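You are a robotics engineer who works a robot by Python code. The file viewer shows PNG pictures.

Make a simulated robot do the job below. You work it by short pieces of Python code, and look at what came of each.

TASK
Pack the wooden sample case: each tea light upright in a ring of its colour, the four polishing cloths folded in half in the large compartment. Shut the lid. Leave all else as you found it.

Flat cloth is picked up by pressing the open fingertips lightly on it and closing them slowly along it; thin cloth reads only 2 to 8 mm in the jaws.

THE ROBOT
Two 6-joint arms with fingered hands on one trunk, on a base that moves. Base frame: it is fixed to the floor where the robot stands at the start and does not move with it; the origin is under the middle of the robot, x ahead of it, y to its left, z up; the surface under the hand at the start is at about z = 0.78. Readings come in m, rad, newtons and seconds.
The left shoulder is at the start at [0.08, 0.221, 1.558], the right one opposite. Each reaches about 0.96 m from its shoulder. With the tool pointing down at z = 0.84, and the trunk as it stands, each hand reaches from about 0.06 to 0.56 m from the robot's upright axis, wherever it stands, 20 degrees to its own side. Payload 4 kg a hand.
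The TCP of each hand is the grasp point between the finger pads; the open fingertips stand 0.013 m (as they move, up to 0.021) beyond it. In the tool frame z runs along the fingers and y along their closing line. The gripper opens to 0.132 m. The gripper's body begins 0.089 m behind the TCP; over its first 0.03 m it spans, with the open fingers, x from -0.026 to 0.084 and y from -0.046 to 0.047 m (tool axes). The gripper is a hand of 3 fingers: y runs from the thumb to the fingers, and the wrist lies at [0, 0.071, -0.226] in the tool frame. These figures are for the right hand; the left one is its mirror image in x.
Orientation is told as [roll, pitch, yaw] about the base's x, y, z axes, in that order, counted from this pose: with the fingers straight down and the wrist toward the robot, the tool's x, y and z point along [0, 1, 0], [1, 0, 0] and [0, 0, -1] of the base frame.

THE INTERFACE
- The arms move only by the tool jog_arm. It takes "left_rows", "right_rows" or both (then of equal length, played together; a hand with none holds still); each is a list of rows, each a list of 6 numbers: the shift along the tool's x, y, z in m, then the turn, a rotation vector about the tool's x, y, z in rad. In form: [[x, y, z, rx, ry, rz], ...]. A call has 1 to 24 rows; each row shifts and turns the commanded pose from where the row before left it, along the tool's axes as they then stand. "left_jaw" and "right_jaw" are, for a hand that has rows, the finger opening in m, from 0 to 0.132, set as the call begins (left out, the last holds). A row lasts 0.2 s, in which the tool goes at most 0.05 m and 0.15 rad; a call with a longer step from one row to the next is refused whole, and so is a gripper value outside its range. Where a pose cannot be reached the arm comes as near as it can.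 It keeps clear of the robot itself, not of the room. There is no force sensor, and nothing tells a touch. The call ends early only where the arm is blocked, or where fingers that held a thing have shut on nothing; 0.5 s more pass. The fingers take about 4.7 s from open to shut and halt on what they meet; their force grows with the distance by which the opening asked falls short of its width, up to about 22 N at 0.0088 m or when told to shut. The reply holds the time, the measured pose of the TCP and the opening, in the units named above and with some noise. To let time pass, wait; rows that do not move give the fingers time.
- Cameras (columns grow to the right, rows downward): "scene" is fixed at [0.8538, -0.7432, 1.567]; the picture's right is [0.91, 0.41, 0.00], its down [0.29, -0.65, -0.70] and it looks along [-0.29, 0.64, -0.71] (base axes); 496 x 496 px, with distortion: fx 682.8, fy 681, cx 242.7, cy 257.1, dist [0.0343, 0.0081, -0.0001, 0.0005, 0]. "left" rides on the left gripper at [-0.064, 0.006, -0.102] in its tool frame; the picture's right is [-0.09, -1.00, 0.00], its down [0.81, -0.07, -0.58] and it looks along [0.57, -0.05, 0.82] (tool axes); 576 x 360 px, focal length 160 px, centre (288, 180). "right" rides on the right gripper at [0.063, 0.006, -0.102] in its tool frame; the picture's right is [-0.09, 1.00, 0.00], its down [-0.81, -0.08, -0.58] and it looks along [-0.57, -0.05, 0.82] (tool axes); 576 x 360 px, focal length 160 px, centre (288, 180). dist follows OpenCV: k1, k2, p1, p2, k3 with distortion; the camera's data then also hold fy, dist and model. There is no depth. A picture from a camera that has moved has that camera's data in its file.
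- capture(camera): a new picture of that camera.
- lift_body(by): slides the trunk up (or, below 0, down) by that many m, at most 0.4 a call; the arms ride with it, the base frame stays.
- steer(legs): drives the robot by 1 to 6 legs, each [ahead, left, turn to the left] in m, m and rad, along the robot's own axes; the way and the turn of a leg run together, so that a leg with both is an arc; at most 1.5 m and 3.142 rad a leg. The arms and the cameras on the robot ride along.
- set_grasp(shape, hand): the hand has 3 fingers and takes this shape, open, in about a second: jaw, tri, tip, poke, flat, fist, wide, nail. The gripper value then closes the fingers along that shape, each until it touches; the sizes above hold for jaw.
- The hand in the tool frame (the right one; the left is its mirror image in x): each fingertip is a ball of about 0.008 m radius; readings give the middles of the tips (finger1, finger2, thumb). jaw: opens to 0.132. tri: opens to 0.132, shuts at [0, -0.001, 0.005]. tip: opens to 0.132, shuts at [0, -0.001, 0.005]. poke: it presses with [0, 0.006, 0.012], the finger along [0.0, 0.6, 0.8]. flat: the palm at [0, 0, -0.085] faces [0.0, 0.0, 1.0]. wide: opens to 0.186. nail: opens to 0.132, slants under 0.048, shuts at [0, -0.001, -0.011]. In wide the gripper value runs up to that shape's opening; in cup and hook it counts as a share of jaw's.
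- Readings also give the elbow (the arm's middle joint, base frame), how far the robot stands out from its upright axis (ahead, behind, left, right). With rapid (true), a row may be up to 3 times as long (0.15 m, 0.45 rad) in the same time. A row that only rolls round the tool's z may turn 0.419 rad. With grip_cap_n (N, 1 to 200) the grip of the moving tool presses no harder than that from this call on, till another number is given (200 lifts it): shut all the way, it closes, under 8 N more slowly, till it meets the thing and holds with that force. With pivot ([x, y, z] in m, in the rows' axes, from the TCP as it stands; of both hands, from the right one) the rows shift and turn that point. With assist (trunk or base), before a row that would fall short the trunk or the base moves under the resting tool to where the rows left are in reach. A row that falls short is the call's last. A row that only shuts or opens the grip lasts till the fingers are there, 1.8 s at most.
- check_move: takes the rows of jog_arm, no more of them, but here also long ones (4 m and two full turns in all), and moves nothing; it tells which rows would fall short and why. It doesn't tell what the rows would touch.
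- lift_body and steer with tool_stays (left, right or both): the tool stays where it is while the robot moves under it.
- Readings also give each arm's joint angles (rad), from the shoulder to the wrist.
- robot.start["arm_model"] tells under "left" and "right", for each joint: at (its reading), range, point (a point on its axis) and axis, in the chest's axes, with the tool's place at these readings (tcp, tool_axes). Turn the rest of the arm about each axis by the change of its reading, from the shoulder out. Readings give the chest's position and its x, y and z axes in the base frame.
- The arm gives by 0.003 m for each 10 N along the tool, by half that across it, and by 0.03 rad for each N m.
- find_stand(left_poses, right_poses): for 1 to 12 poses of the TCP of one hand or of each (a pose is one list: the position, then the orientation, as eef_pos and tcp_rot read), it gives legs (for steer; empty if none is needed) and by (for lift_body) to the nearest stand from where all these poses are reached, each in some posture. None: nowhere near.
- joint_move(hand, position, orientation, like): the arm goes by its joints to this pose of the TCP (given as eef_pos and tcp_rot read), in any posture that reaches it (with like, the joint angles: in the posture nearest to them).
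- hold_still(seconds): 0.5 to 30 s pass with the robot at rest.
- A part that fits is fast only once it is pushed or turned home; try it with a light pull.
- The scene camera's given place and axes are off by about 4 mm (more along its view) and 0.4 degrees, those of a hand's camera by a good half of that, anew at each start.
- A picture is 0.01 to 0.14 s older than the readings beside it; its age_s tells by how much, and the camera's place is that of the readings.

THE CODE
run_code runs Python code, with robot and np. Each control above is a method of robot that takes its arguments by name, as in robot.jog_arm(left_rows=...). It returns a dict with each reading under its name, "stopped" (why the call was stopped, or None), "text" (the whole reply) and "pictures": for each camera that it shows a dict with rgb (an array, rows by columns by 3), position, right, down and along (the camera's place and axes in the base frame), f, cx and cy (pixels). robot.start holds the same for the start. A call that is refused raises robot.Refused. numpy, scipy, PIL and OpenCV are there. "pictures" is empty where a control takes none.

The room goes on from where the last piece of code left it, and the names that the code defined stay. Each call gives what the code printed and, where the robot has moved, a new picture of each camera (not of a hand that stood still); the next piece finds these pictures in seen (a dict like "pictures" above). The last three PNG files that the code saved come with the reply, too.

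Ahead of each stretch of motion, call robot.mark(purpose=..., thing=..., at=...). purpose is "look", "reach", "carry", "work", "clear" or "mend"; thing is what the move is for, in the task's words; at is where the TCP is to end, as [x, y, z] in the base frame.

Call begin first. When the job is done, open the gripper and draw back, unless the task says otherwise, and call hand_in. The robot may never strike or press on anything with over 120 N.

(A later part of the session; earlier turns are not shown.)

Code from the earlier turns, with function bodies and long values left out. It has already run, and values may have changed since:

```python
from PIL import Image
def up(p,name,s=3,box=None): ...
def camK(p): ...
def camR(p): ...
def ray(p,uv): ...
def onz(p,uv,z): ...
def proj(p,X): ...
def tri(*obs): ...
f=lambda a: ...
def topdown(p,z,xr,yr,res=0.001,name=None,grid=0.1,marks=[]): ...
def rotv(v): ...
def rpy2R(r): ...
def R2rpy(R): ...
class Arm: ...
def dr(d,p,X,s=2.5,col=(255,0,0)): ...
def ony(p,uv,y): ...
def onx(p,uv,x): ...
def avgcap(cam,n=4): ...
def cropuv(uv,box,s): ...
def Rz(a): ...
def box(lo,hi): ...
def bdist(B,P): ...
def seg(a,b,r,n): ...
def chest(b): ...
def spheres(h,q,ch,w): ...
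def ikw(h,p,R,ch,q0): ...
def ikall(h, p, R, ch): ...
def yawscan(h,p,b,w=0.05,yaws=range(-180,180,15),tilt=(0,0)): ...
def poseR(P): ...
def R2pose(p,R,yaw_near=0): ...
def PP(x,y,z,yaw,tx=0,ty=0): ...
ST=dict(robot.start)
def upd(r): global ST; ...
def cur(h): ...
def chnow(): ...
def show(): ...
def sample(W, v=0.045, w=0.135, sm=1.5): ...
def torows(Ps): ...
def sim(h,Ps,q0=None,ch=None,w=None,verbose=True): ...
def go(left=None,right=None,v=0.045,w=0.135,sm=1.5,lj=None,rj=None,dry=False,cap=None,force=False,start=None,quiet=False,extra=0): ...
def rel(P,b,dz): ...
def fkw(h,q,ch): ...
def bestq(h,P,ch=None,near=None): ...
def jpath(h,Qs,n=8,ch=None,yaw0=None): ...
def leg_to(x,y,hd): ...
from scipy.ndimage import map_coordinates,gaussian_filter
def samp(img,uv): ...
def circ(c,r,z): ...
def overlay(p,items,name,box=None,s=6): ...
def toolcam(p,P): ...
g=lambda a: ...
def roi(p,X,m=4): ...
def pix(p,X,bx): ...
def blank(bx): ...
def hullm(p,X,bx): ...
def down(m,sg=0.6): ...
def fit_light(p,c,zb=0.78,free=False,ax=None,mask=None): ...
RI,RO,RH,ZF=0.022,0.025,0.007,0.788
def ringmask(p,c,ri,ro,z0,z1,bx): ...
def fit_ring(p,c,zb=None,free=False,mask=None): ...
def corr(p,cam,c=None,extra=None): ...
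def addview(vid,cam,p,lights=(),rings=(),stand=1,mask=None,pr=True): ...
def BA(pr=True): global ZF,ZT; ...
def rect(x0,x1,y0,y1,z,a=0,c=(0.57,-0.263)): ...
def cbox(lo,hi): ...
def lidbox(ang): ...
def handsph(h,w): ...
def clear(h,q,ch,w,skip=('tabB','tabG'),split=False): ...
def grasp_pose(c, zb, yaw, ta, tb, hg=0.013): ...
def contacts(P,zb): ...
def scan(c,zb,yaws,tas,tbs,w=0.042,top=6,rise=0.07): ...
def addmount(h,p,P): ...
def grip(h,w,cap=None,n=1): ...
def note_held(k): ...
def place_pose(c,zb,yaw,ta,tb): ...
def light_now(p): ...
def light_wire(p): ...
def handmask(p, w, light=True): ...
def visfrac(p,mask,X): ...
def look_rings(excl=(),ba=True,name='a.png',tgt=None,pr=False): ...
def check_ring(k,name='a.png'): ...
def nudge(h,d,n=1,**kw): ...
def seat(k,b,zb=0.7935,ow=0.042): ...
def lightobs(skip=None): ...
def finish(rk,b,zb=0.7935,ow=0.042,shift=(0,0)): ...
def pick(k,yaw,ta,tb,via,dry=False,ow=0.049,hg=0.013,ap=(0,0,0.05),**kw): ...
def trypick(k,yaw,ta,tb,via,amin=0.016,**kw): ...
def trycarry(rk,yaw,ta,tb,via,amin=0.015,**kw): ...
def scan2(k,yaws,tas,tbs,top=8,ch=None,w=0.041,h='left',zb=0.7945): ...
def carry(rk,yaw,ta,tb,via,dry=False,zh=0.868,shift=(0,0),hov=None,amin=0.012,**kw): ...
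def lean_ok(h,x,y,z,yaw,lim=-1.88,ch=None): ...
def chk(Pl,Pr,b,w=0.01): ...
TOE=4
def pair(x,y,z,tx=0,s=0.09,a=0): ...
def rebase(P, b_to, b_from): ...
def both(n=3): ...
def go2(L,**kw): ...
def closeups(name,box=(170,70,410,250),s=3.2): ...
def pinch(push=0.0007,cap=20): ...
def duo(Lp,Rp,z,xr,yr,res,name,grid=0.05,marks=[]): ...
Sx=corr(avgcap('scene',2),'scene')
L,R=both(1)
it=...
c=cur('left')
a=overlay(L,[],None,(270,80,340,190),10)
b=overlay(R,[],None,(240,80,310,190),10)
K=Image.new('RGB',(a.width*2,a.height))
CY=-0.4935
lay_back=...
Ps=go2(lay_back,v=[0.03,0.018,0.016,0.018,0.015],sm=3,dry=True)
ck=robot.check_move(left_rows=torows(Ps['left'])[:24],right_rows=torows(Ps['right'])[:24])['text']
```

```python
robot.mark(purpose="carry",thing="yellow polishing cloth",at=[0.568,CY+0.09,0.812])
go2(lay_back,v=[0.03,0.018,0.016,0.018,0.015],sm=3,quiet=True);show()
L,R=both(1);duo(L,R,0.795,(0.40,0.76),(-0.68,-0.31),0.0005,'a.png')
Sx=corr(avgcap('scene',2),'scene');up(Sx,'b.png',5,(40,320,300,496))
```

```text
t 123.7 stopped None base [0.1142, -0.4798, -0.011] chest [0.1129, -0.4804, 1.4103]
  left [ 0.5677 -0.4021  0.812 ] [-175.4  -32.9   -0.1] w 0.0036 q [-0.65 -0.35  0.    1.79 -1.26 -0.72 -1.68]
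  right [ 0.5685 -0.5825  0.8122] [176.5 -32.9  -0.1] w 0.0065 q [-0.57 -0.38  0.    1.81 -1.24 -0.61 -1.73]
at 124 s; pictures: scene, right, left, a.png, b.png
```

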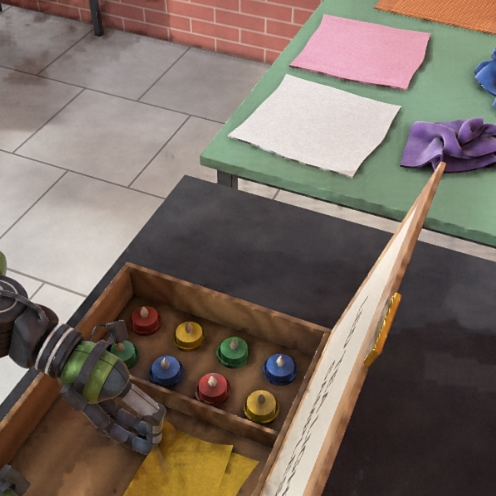

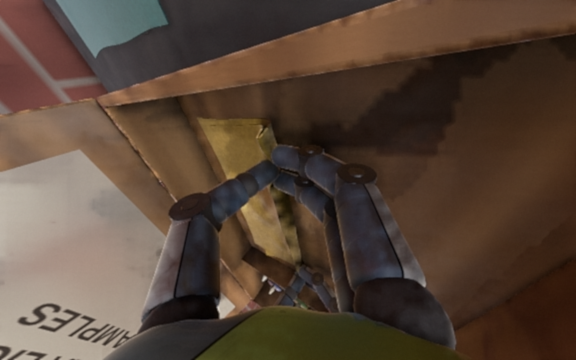

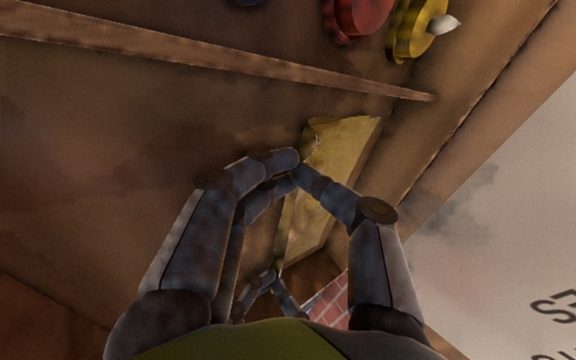

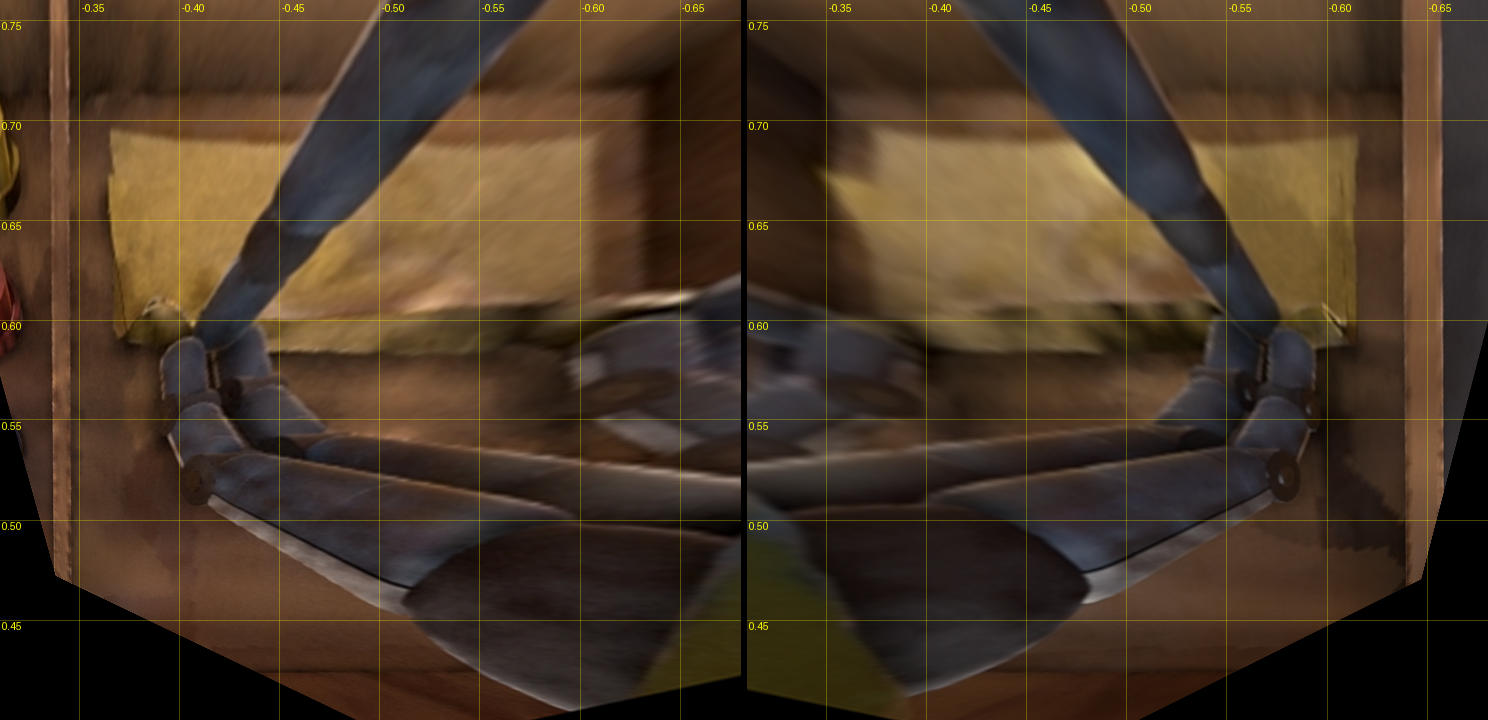

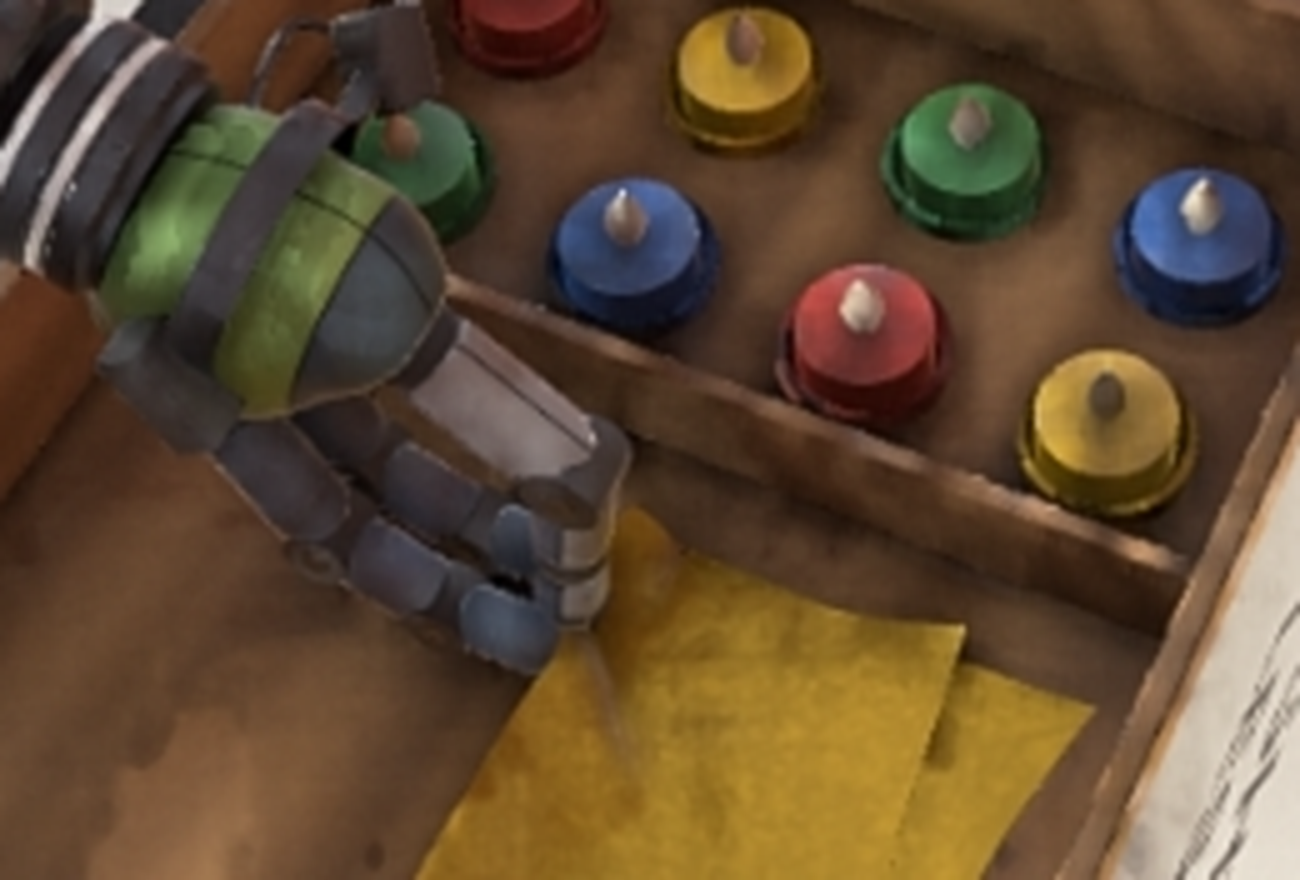

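```python
robot.mark(purpose="clear",thing="yellow polishing cloth",at=[0.54,CY+0.09,0.90])
grip('both',0.026)
go2([pair(0.553,CY,0.835,-30,a=0.4),pair(0.555,CY,0.905,-10,a=0.4)],v=[0.02,0.04],lj=0.03,rj=0.03);show()
def lookcase(z=0.794):
    L,R=both(2);duo(L,R,z,(0.40,0.76),(-0.68,-0.31),0.0005,'a.png')
    Sx=corr(avgcap('scene',2),'scene');up(Sx,'b.png',5,(0,340,300,496));return L,R,Sx
L,R,Sx=lookcase()
```

```text
grip [0.027, 0.0273] None 125.2
 sim left: rows 6 err 0.0001 margin (0.439, 3, 6) dq 0.25 arm (0.053, 'cF', 50, 0) fingers (0.0409, 'div', 29, 0) qend [-0.52 -0.21  0.    2.13 -0.48 -1.19 -2.52]
 sim right: rows 6 err 0.0002 margin (0.389, 6, 6) dq 0.26 arm (0.0314, 'cR', 53, 0) fingers (0.0413, 'cR', 14, 0) qend [-0.45 -0.23  0.    2.14 -0.41 -1.14 -2.61]
  off left [-0.8 -0.4 -0.2 -6.1 -1.7 -1.3]
  off right [-0.4 -0.4 -0.2  1.5 -4.  -1.7]
t 127.0 stopped None base [0.1142, -0.4798, -0.011] chest [0.113, -0.4804, 1.4103]
  left [ 0.5536 -0.4039  0.9048] [-175.9  -10.1   -0.1] w 0.0312 q [-0.53 -0.22  0.    2.13 -0.49 -1.18 -2.52]
  right [ 0.5552 -0.5839  0.9048] [176.5 -10.2  -0.2] w 0.0309 q [-0.46 -0.24  0.    2.15 -0.42 -1.13 -2.61]
at 127 s; pictures: scene, right, left, a.png, b.png
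```

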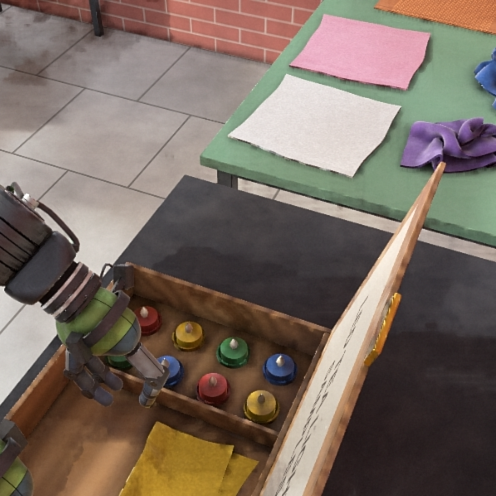

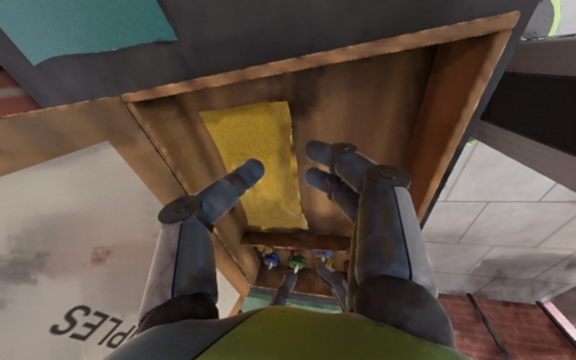

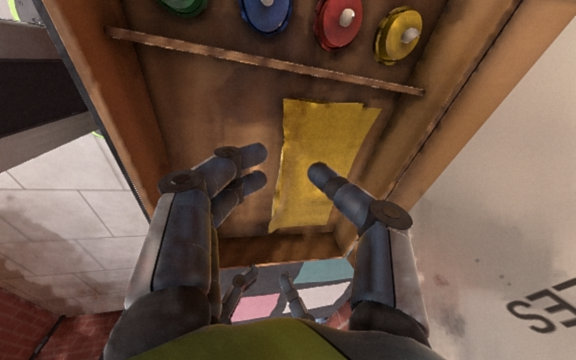

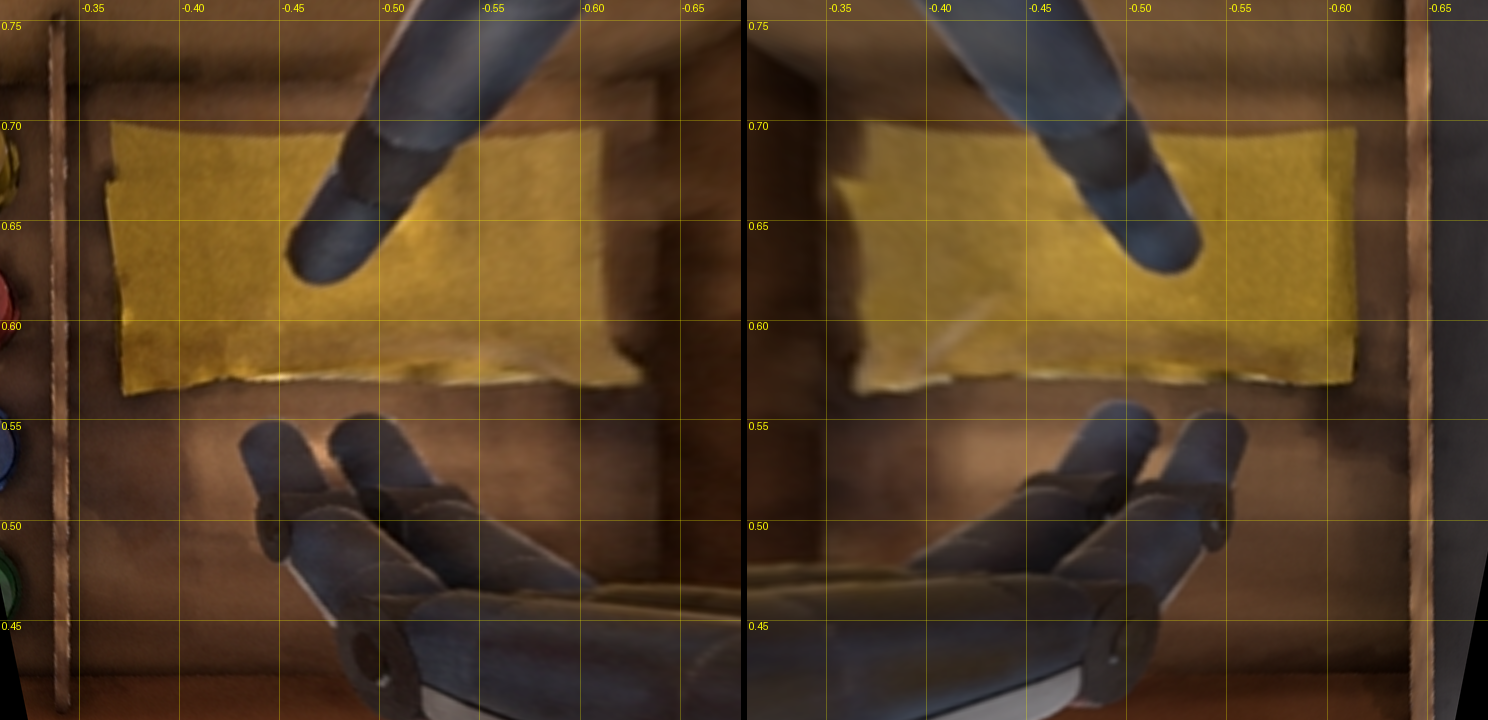

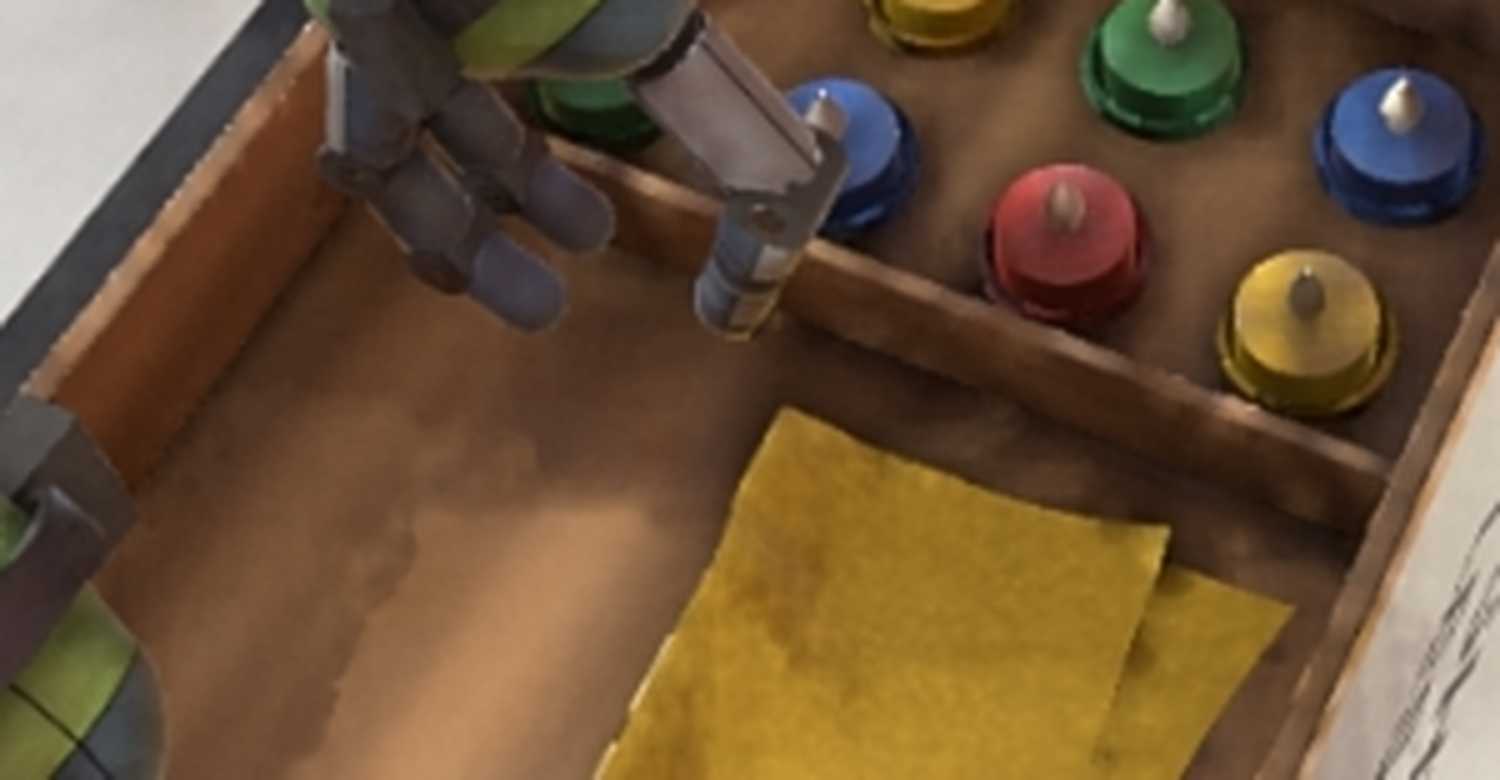

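```python
def enh(p,box,s,name=None,k=5):
    a=p['rgb'][box[1]:box[3],box[0]:box[2]].astype(float);l=np.log(a.mean(-1)+5);d=gaussian_filter(l,0.6)-gaussian_filter(l,3)
    o=np.clip(a*np.exp(k*np.clip(d,-0.12,0.12))[...,None]*1.2,0,255).astype(np.uint8)
    I=Image.fromarray(o).resize((int(o.shape[1]*s),int(o.shape[0]*s)),Image.BICUBIC)
    if name:I.save(name)
    return I
def side(ims,name):
    K=Image.new('RGB',(sum(i.width for i in ims),max(i.height for i in ims)));x=0
    for i in ims:K.paste(i,(x,0));x+=i.width
    K.save(name)
L,R=both(8)
side([enh(L,(260,85,390,240),6),enh(R,(190,85,320,240),6)],'a.png')
print('top corner',tri((Sx,cropuv((1170,526),(0,340),5)),(L,(362,103))),'bottom',onz(Sx,cropuv((1295,606),(0,340),5),0.792),'fold',tri((Sx,cropuv((782,405),(0,340),5)),(L,(283.5,98.5))))
```

```text
top corner (array([ 0.6651, -0.3618,  0.798 ]), [0.0006, 0.0006]) bottom [ 0.7012 -0.3654  0.792 ] fold (array([ 0.5616, -0.3712,  0.8001]), [0.0008, 0.0008])
at 127 s; pictures: a.png
```

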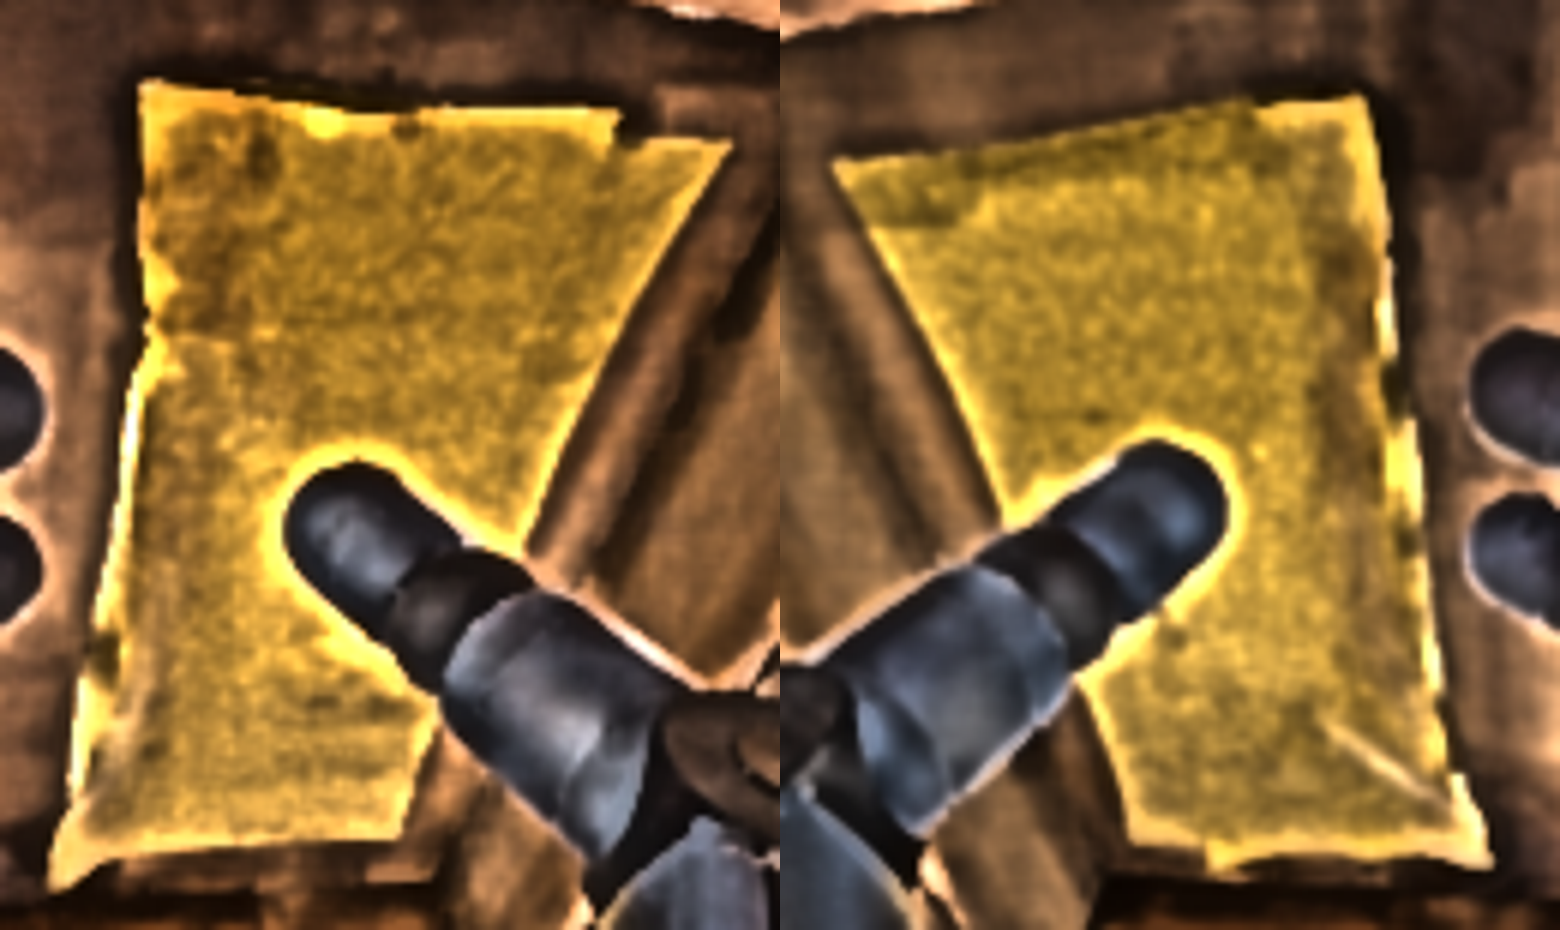

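```python
def touchpose(h,x,y,zb,tx,w):
    # pose with the two finger balls' middle over (x,y) and their underside at zb
    P=PP(0,0,0,(-180+TOE) if h=='left' else (180-TOE),tx,0);P[:3]=np.array([x,y,zb+0.008])-poseR(P)@np.array([0,w/2+0.008,0.005]);return P
wj=0.016
Tl=lambda x,z:touchpose('left',x,-0.40,z,-28,wj);Tr=lambda x,z:touchpose('right',x,-0.58,z,-28,wj)
robot.mark(purpose="mend",thing="yellow polishing cloth",at=[float(v) for v in Tl(0.672,0.794)[:3]])
go([Tl(0.64,0.815),Tl(0.64,0.7935)],[Tr(0.648,0.815),Tr(0.648,0.7935)],v=[0.04,0.012],lj=wj,rj=wj)
S_a=corr(avgcap('scene',2),'scene')
go([Tl(0.654,0.7935)],[Tr(0.658,0.7935)],v=0.007,sm=1);show()
S_b=corr(avgcap('scene',2),'scene');L,R=both(3)
side([overlay(S_a,[],None,(140,390,290,496),5),overlay(S_b,[],None,(140,390,290,496),5)],'b.png')
duo(L,R,0.794,(0.52,0.74),(-0.68,-0.31),0.0005,'a.png')
```

```text
sim left: rows 7 err 0.0001 margin (0.467, 3, 1) dq 0.16 arm (0.0633, 'lights', 53, 7) fingers (0.0382, 'div', 24, 7) qend [-0.45 -0.14  0.    1.67 -0.92 -0.6  -2.07]
 sim right: rows 7 err 0.0001 margin (0.407, 6, 1) dq 0.16 arm (0.0375, 'cR', 53, 7) fingers (0.0365, 'cB', 39, 7) qend [-0.4  -0.13  0.    1.66 -0.86 -0.55 -2.15]
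  off left [ 0.2  0.5 -0.3  7.4  2.   1.1]
  off right [ 0.6 -0.2 -0.7 -1.1  2.3 -1.4]
 sim left: rows 3 err 0.0001 margin (0.904, 3, 1) dq 0.02 arm (0.0628, 'lights', 53, 0) fingers (0.0291, 'cB', 39, 3) qend [-0.43 -0.11  0.    1.64 -0.9  -0.59 -2.09]
 sim right: rows 3 err 0.0000 margin (0.839, 6, 3) dq 0.01 arm (0.0368, 'cR', 53, 0) fingers (0.0265, 'cB', 39, 3) qend [-0.39 -0.11  0.    1.64 -0.85 -0.54 -2.16]
  off left [ 0.1 -0.3 -0.1 -4.8 -4.6  2.8]
  off right [-0.6 -0.3 -0.4 -1.6  2.4  0.7]
t 129.8 stopped None base [0.1142, -0.4798, -0.011] chest [0.1134, -0.4804, 1.4103]
  left [ 0.6658 -0.3992  0.8133] [-176.3  -28.3    0.2] w 0.0156 q [-0.43 -0.12  0.    1.64 -0.92 -0.58 -2.08]
  right [ 0.6691 -0.5814  0.813 ] [175.9 -27.9   0. ] w 0.0166 q [-0.39 -0.12  0.    1.64 -0.86 -0.54 -2.15]
at 130 s; pictures: scene, right, left, b.png, a.png
```

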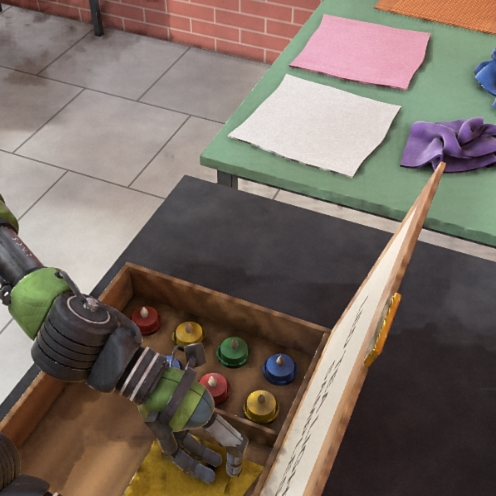

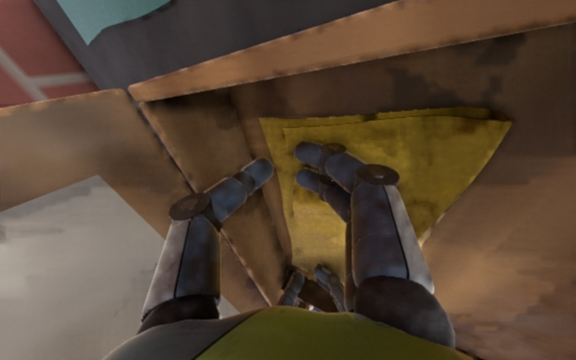

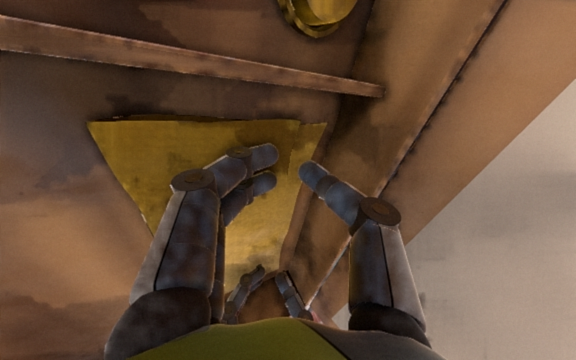

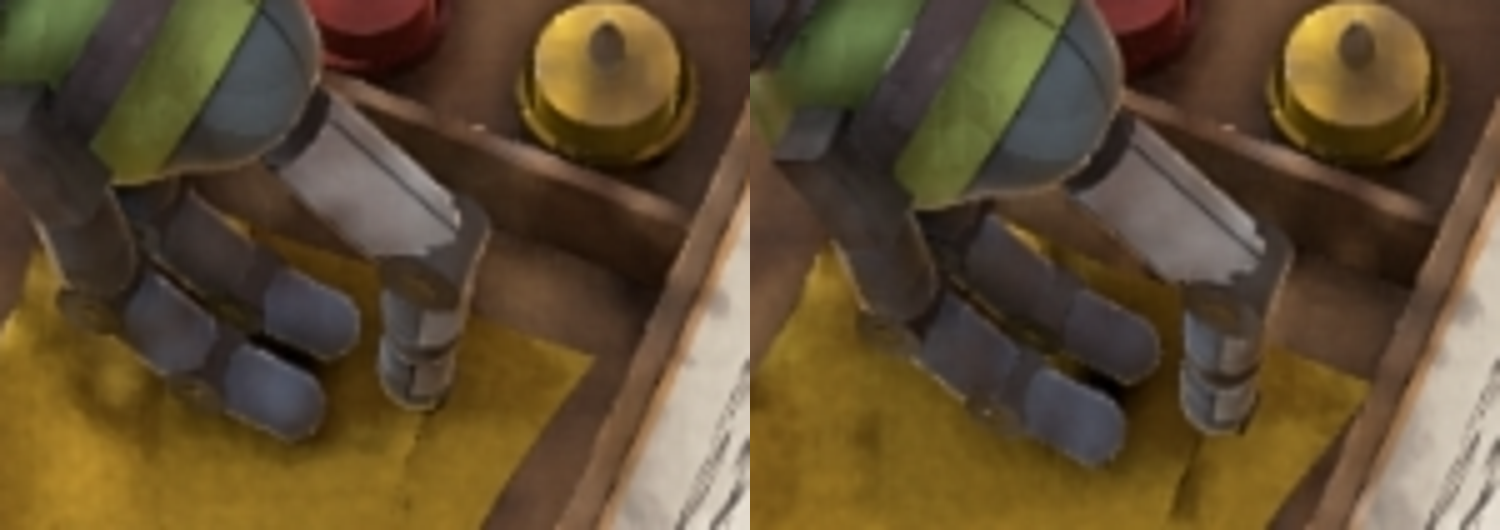

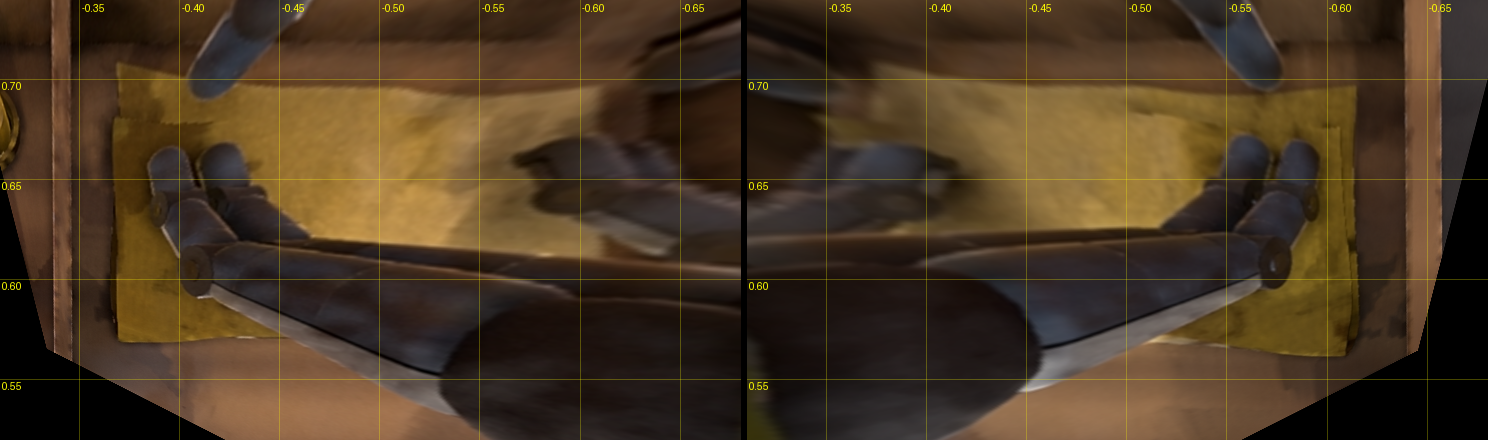

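```python
go([Tl(0.655,0.7946),Tl(0.666,0.7946)],[Tr(0.659,0.7932),Tr(0.670,0.7932)],v=0.005,sm=1);show()
L,R=both(3);duo(L,R,0.794,(0.52,0.74),(-0.68,-0.31),0.0005,'a.png')
S_b=corr(avgcap('scene',2),'scene');overlay(S_b,[],'b.png',(110,390,290,496),6);
```

```text
sim left: rows 4 err 0.0000 margin (0.887, 6, 4) dq 0.01 arm (0.0629, 'lights', 53, 0) fingers (0.0173, 'cB', 32, 4) qend [-0.42 -0.08  0.    1.61 -0.89 -0.58 -2.12]
 sim right: rows 4 err 0.0000 margin (0.824, 6, 4) dq 0.01 arm (0.0372, 'cR', 53, 0) fingers (0.0145, 'cB', 39, 4) qend [-0.38 -0.08  0.    1.61 -0.84 -0.53 -2.18]
  off left [-0.   0.8 -0.1  3.3  0.9 -8.1]
  off right [ 0.1  0.5  0.1 -1.6  2.4  0.7]
t 131.0 stopped None base [0.1142, -0.4798, -0.011] chest [0.1136, -0.4804, 1.4103]
  left [ 0.6777 -0.3981  0.8144] [-175.8  -27.9   -0.5] w 0.0156 q [-0.42 -0.09  0.    1.61 -0.91 -0.58 -2.1 ]
  right [ 0.6818 -0.5806  0.8132] [175.9 -27.9   0. ] w 0.0166 q [-0.38 -0.08  0.    1.61 -0.84 -0.53 -2.17]
at 131 s; pictures: scene, right, left, a.png, b.png
```

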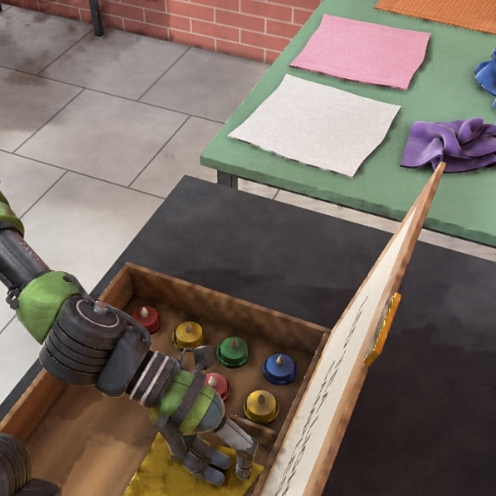

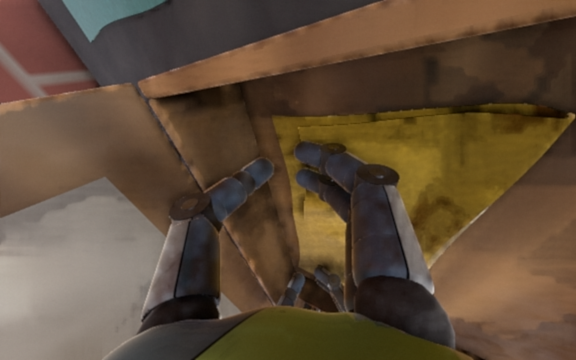

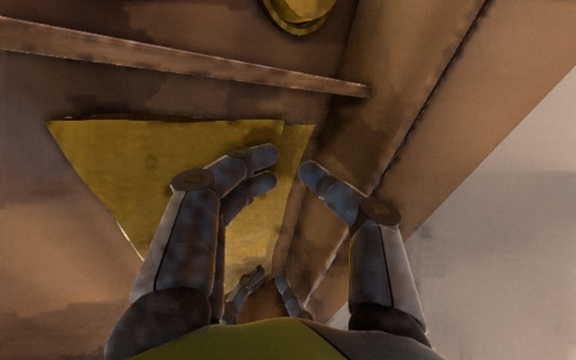

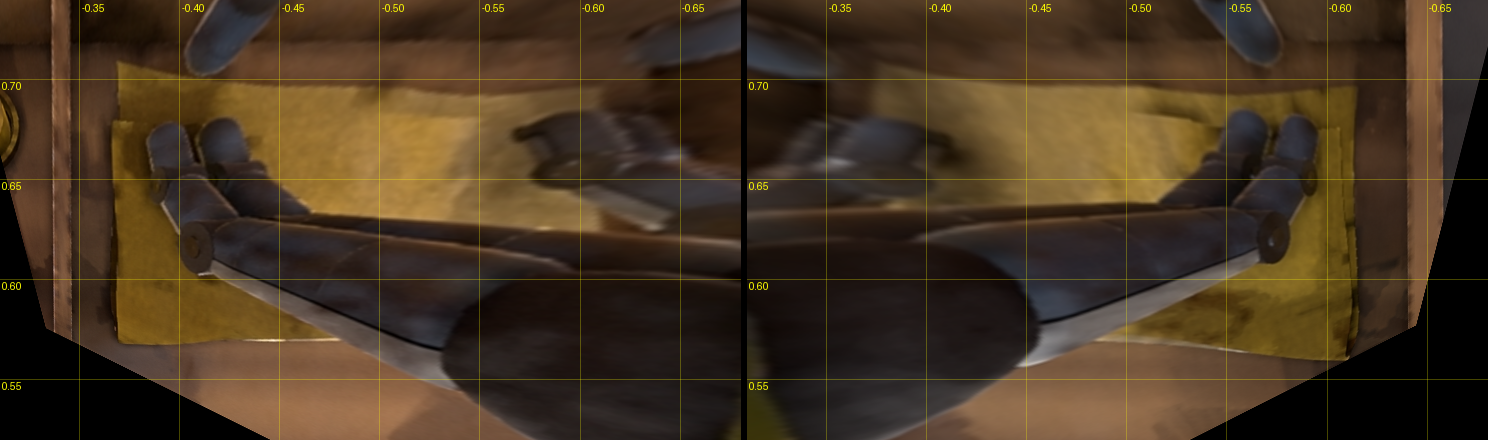

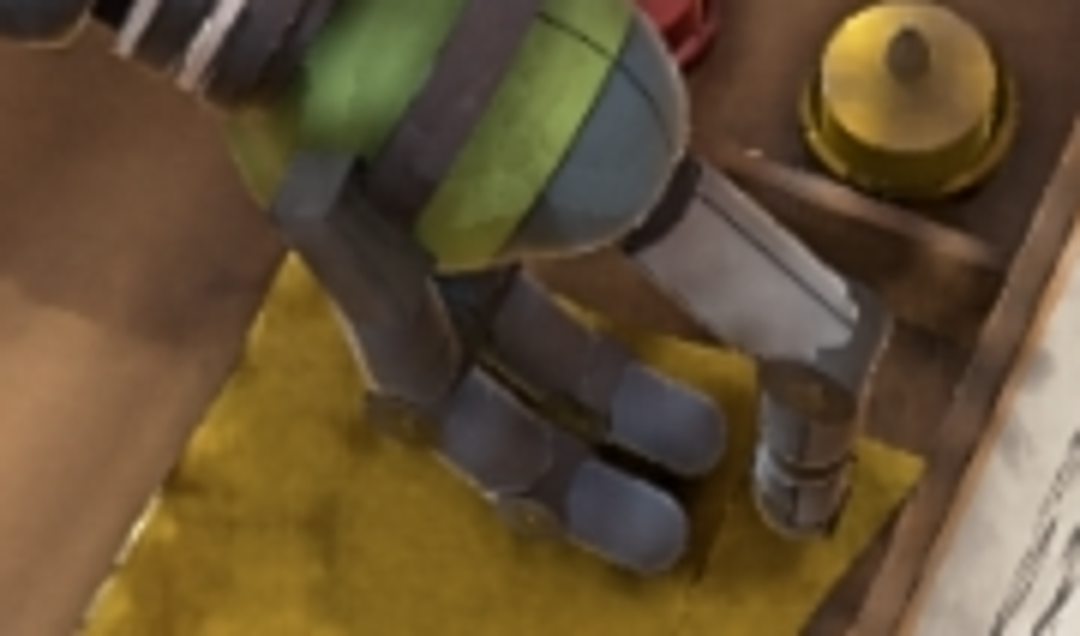

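```python
robot.mark(purpose="reach",thing="teal polishing cloth",at=[0.805,-0.739,0.793])
cl,cr=cur('left'),cur('right')
go2([(cl+[-0.008,0,0.03,0,0,0],cr+[-0.008,0,0.03,0,0,0]),pair(0.62,CY,0.94,-3)],v=[0.03,0.045],lj=0.045,rj=0.045)
L,R,Sx=lookcase()
upd(robot.steer(legs=[leg_to(0.135,-0.825,0)]));show()
L,R=both(2);duo(L,R,0.782,(0.62,1.0),(-1.02,-0.62),0.00055,'c.png')
```

```text
sim left: rows 6 err 0.0002 margin (0.288, 6, 6) dq 0.22 arm (0.0648, 'lights', 53, 0) fingers (0.0045, 'cB', 32, 0) qend [-0.4   0.05  0.    2.01 -0.32 -1.37 -2.71]
 sim right: rows 6 err 0.0002 margin (0.23, 6, 6) dq 0.23 arm (0.0374, 'cR', 53, 0) fingers (0.0017, 'cB', 32, 0) qend [-0.35  0.03  0.    2.02 -0.28 -1.36 -2.77]
  off left [ 0.2 -0.2  0.5 -2.5 -2.1  5.3]
  off right [-0.6  0.4  0.6  7.2 -5.4  5.6]
t 135.1 stopped None base [0.1306, -0.8206, -0.012] chest [0.1329, -0.8174, 1.4103]
  left [ 0.6391 -0.7384  0.9402] [-175.8   -2.9    0.2] w 0.0447 q [-0.4   0.04  0.    2.01 -0.32 -1.37 -2.71]
  right [ 0.6394 -0.9187  0.9408] [176.6  -3.2   0.2] w 0.0445 q [-0.35  0.02  0.    2.03 -0.28 -1.35 -2.77]
at 135 s; pictures: scene, right, left, a.png, b.png, c.png
```

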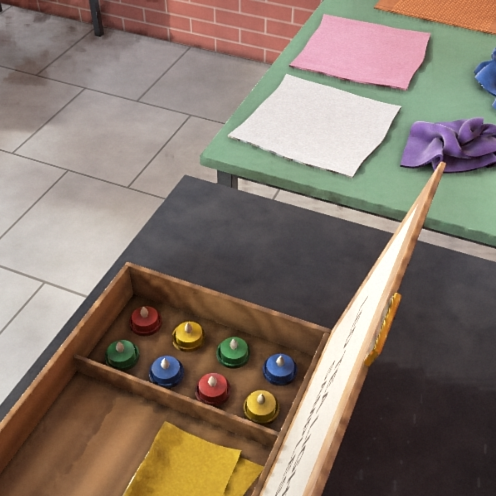

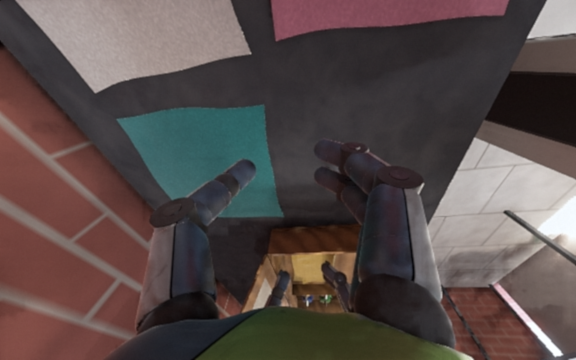

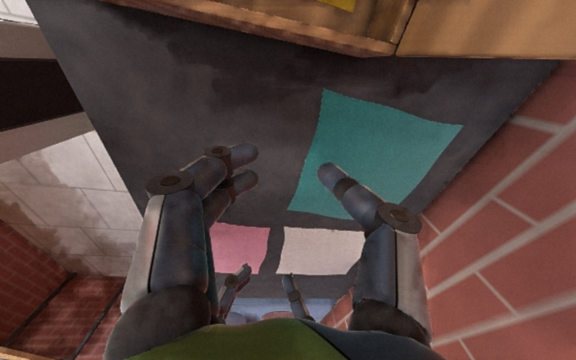

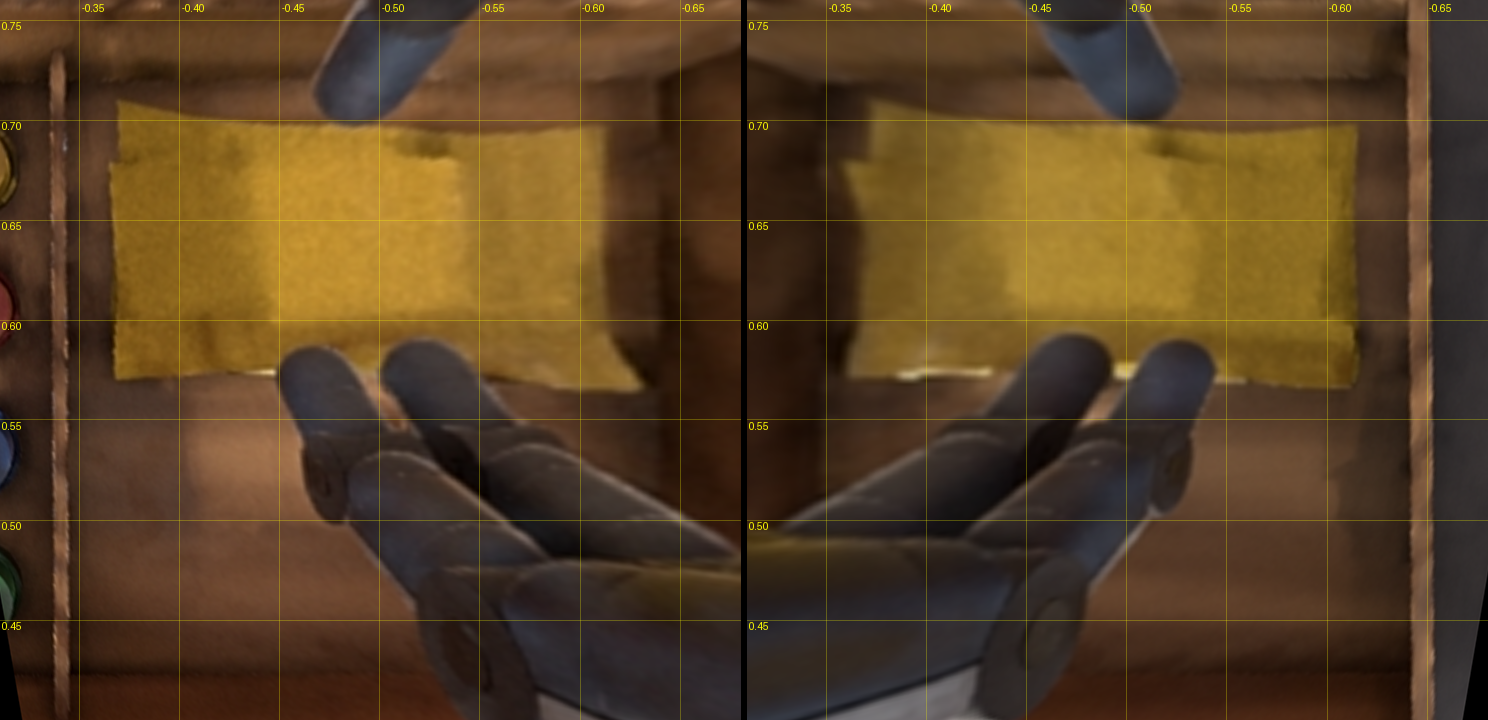

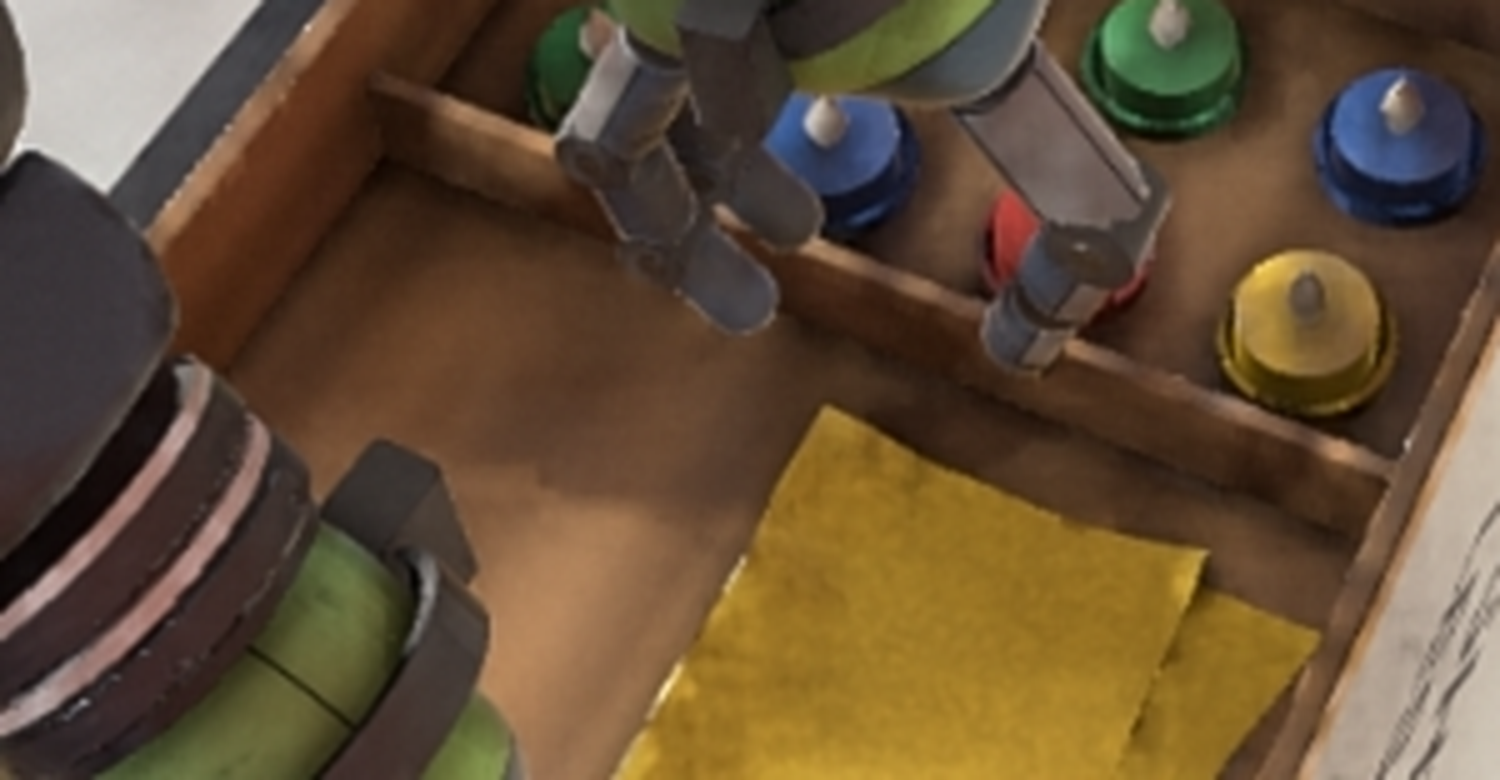

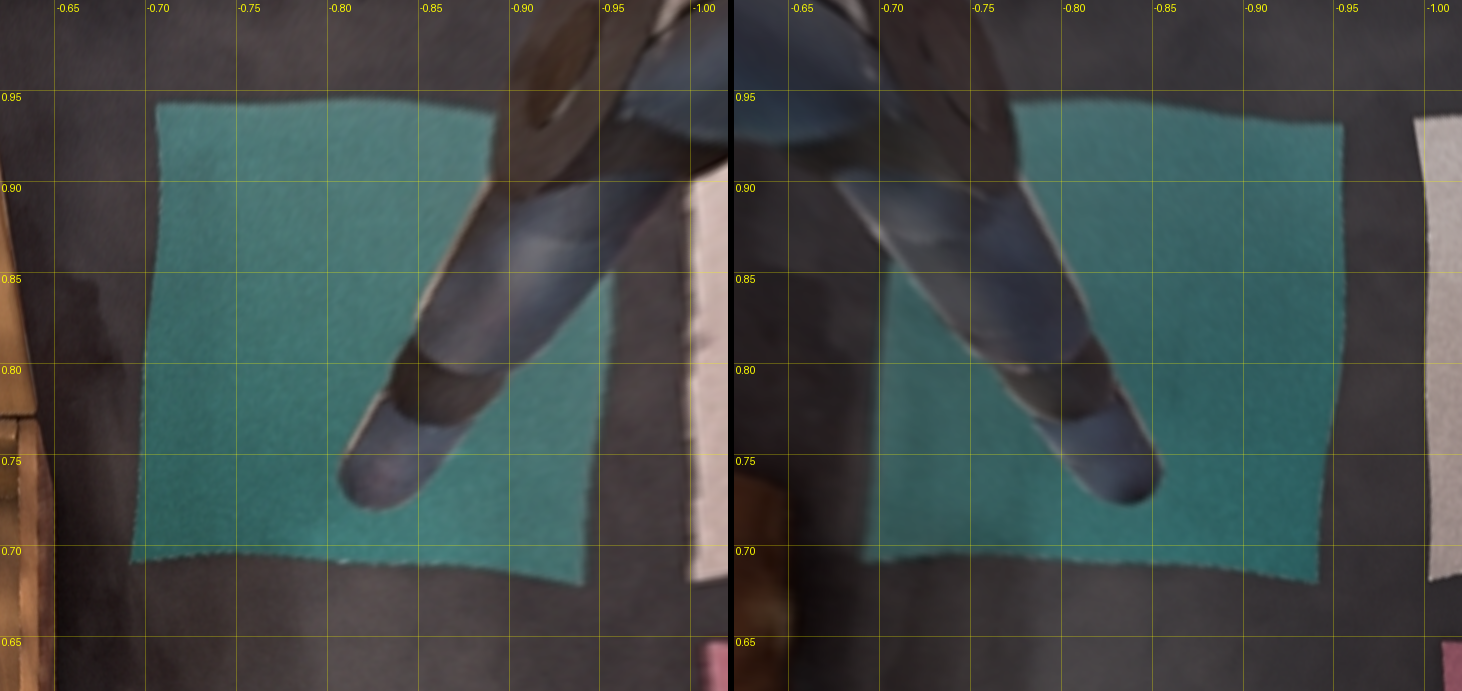

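```python
TC=dict(x=0.8138-0.013,y=-0.831,a=-3.0);SP=0.088
tp=lambda x,y,z,tx=1:pair(x,y,z,tx,s=SP,a=TC['a'])
app=[tp(0.70,-0.862,0.885,-3),tp(0.80,-0.862,0.835,-2),tp(TC['x'],TC['y'],0.812),tp(TC['x'],TC['y'],0.7935)]
Ps=go2(app,v=[0.045,0.045,0.03,0.012],dry=True)
s=sim('left',Ps['left'],verbose=False);print([clear('left',q,chnow(),0.045,split=True)[0] for q in s['Q']])
```

```text
sim left: rows 9 err 0.0001 margin (0.25, 6, 7) dq 0.21 arm (0.0286, 'lid', 53, 7) fingers (0.0686, 'lid', 29, 8) qend [-0.27  0.5   0.    0.96 -0.25 -0.81 -2.74]
 sim right: rows 9 err 0.0001 margin (0.226, 6, 1) dq 0.20 arm (0.0942, 'tabB', 48, 9) fingers (0.1506, 'wall', 45, 8) qend [-0.25  0.46  0.    1.02 -0.3  -0.86 -2.65]
[(0.1226, 'lid', 48), (0.1157, 'lid', 48), (0.0973, 'lid', 53), (0.0671, 'lid', 53), (0.0406, 'lid', 53), (0.0347, 'lid', 53), (0.0323, 'lid', 53), (0.0286, 'lid', 53), (0.0306, 'lid', 53), (0.0315, 'lid', 53)]
at 135 s; pictures: none, as the robot has not moved
```

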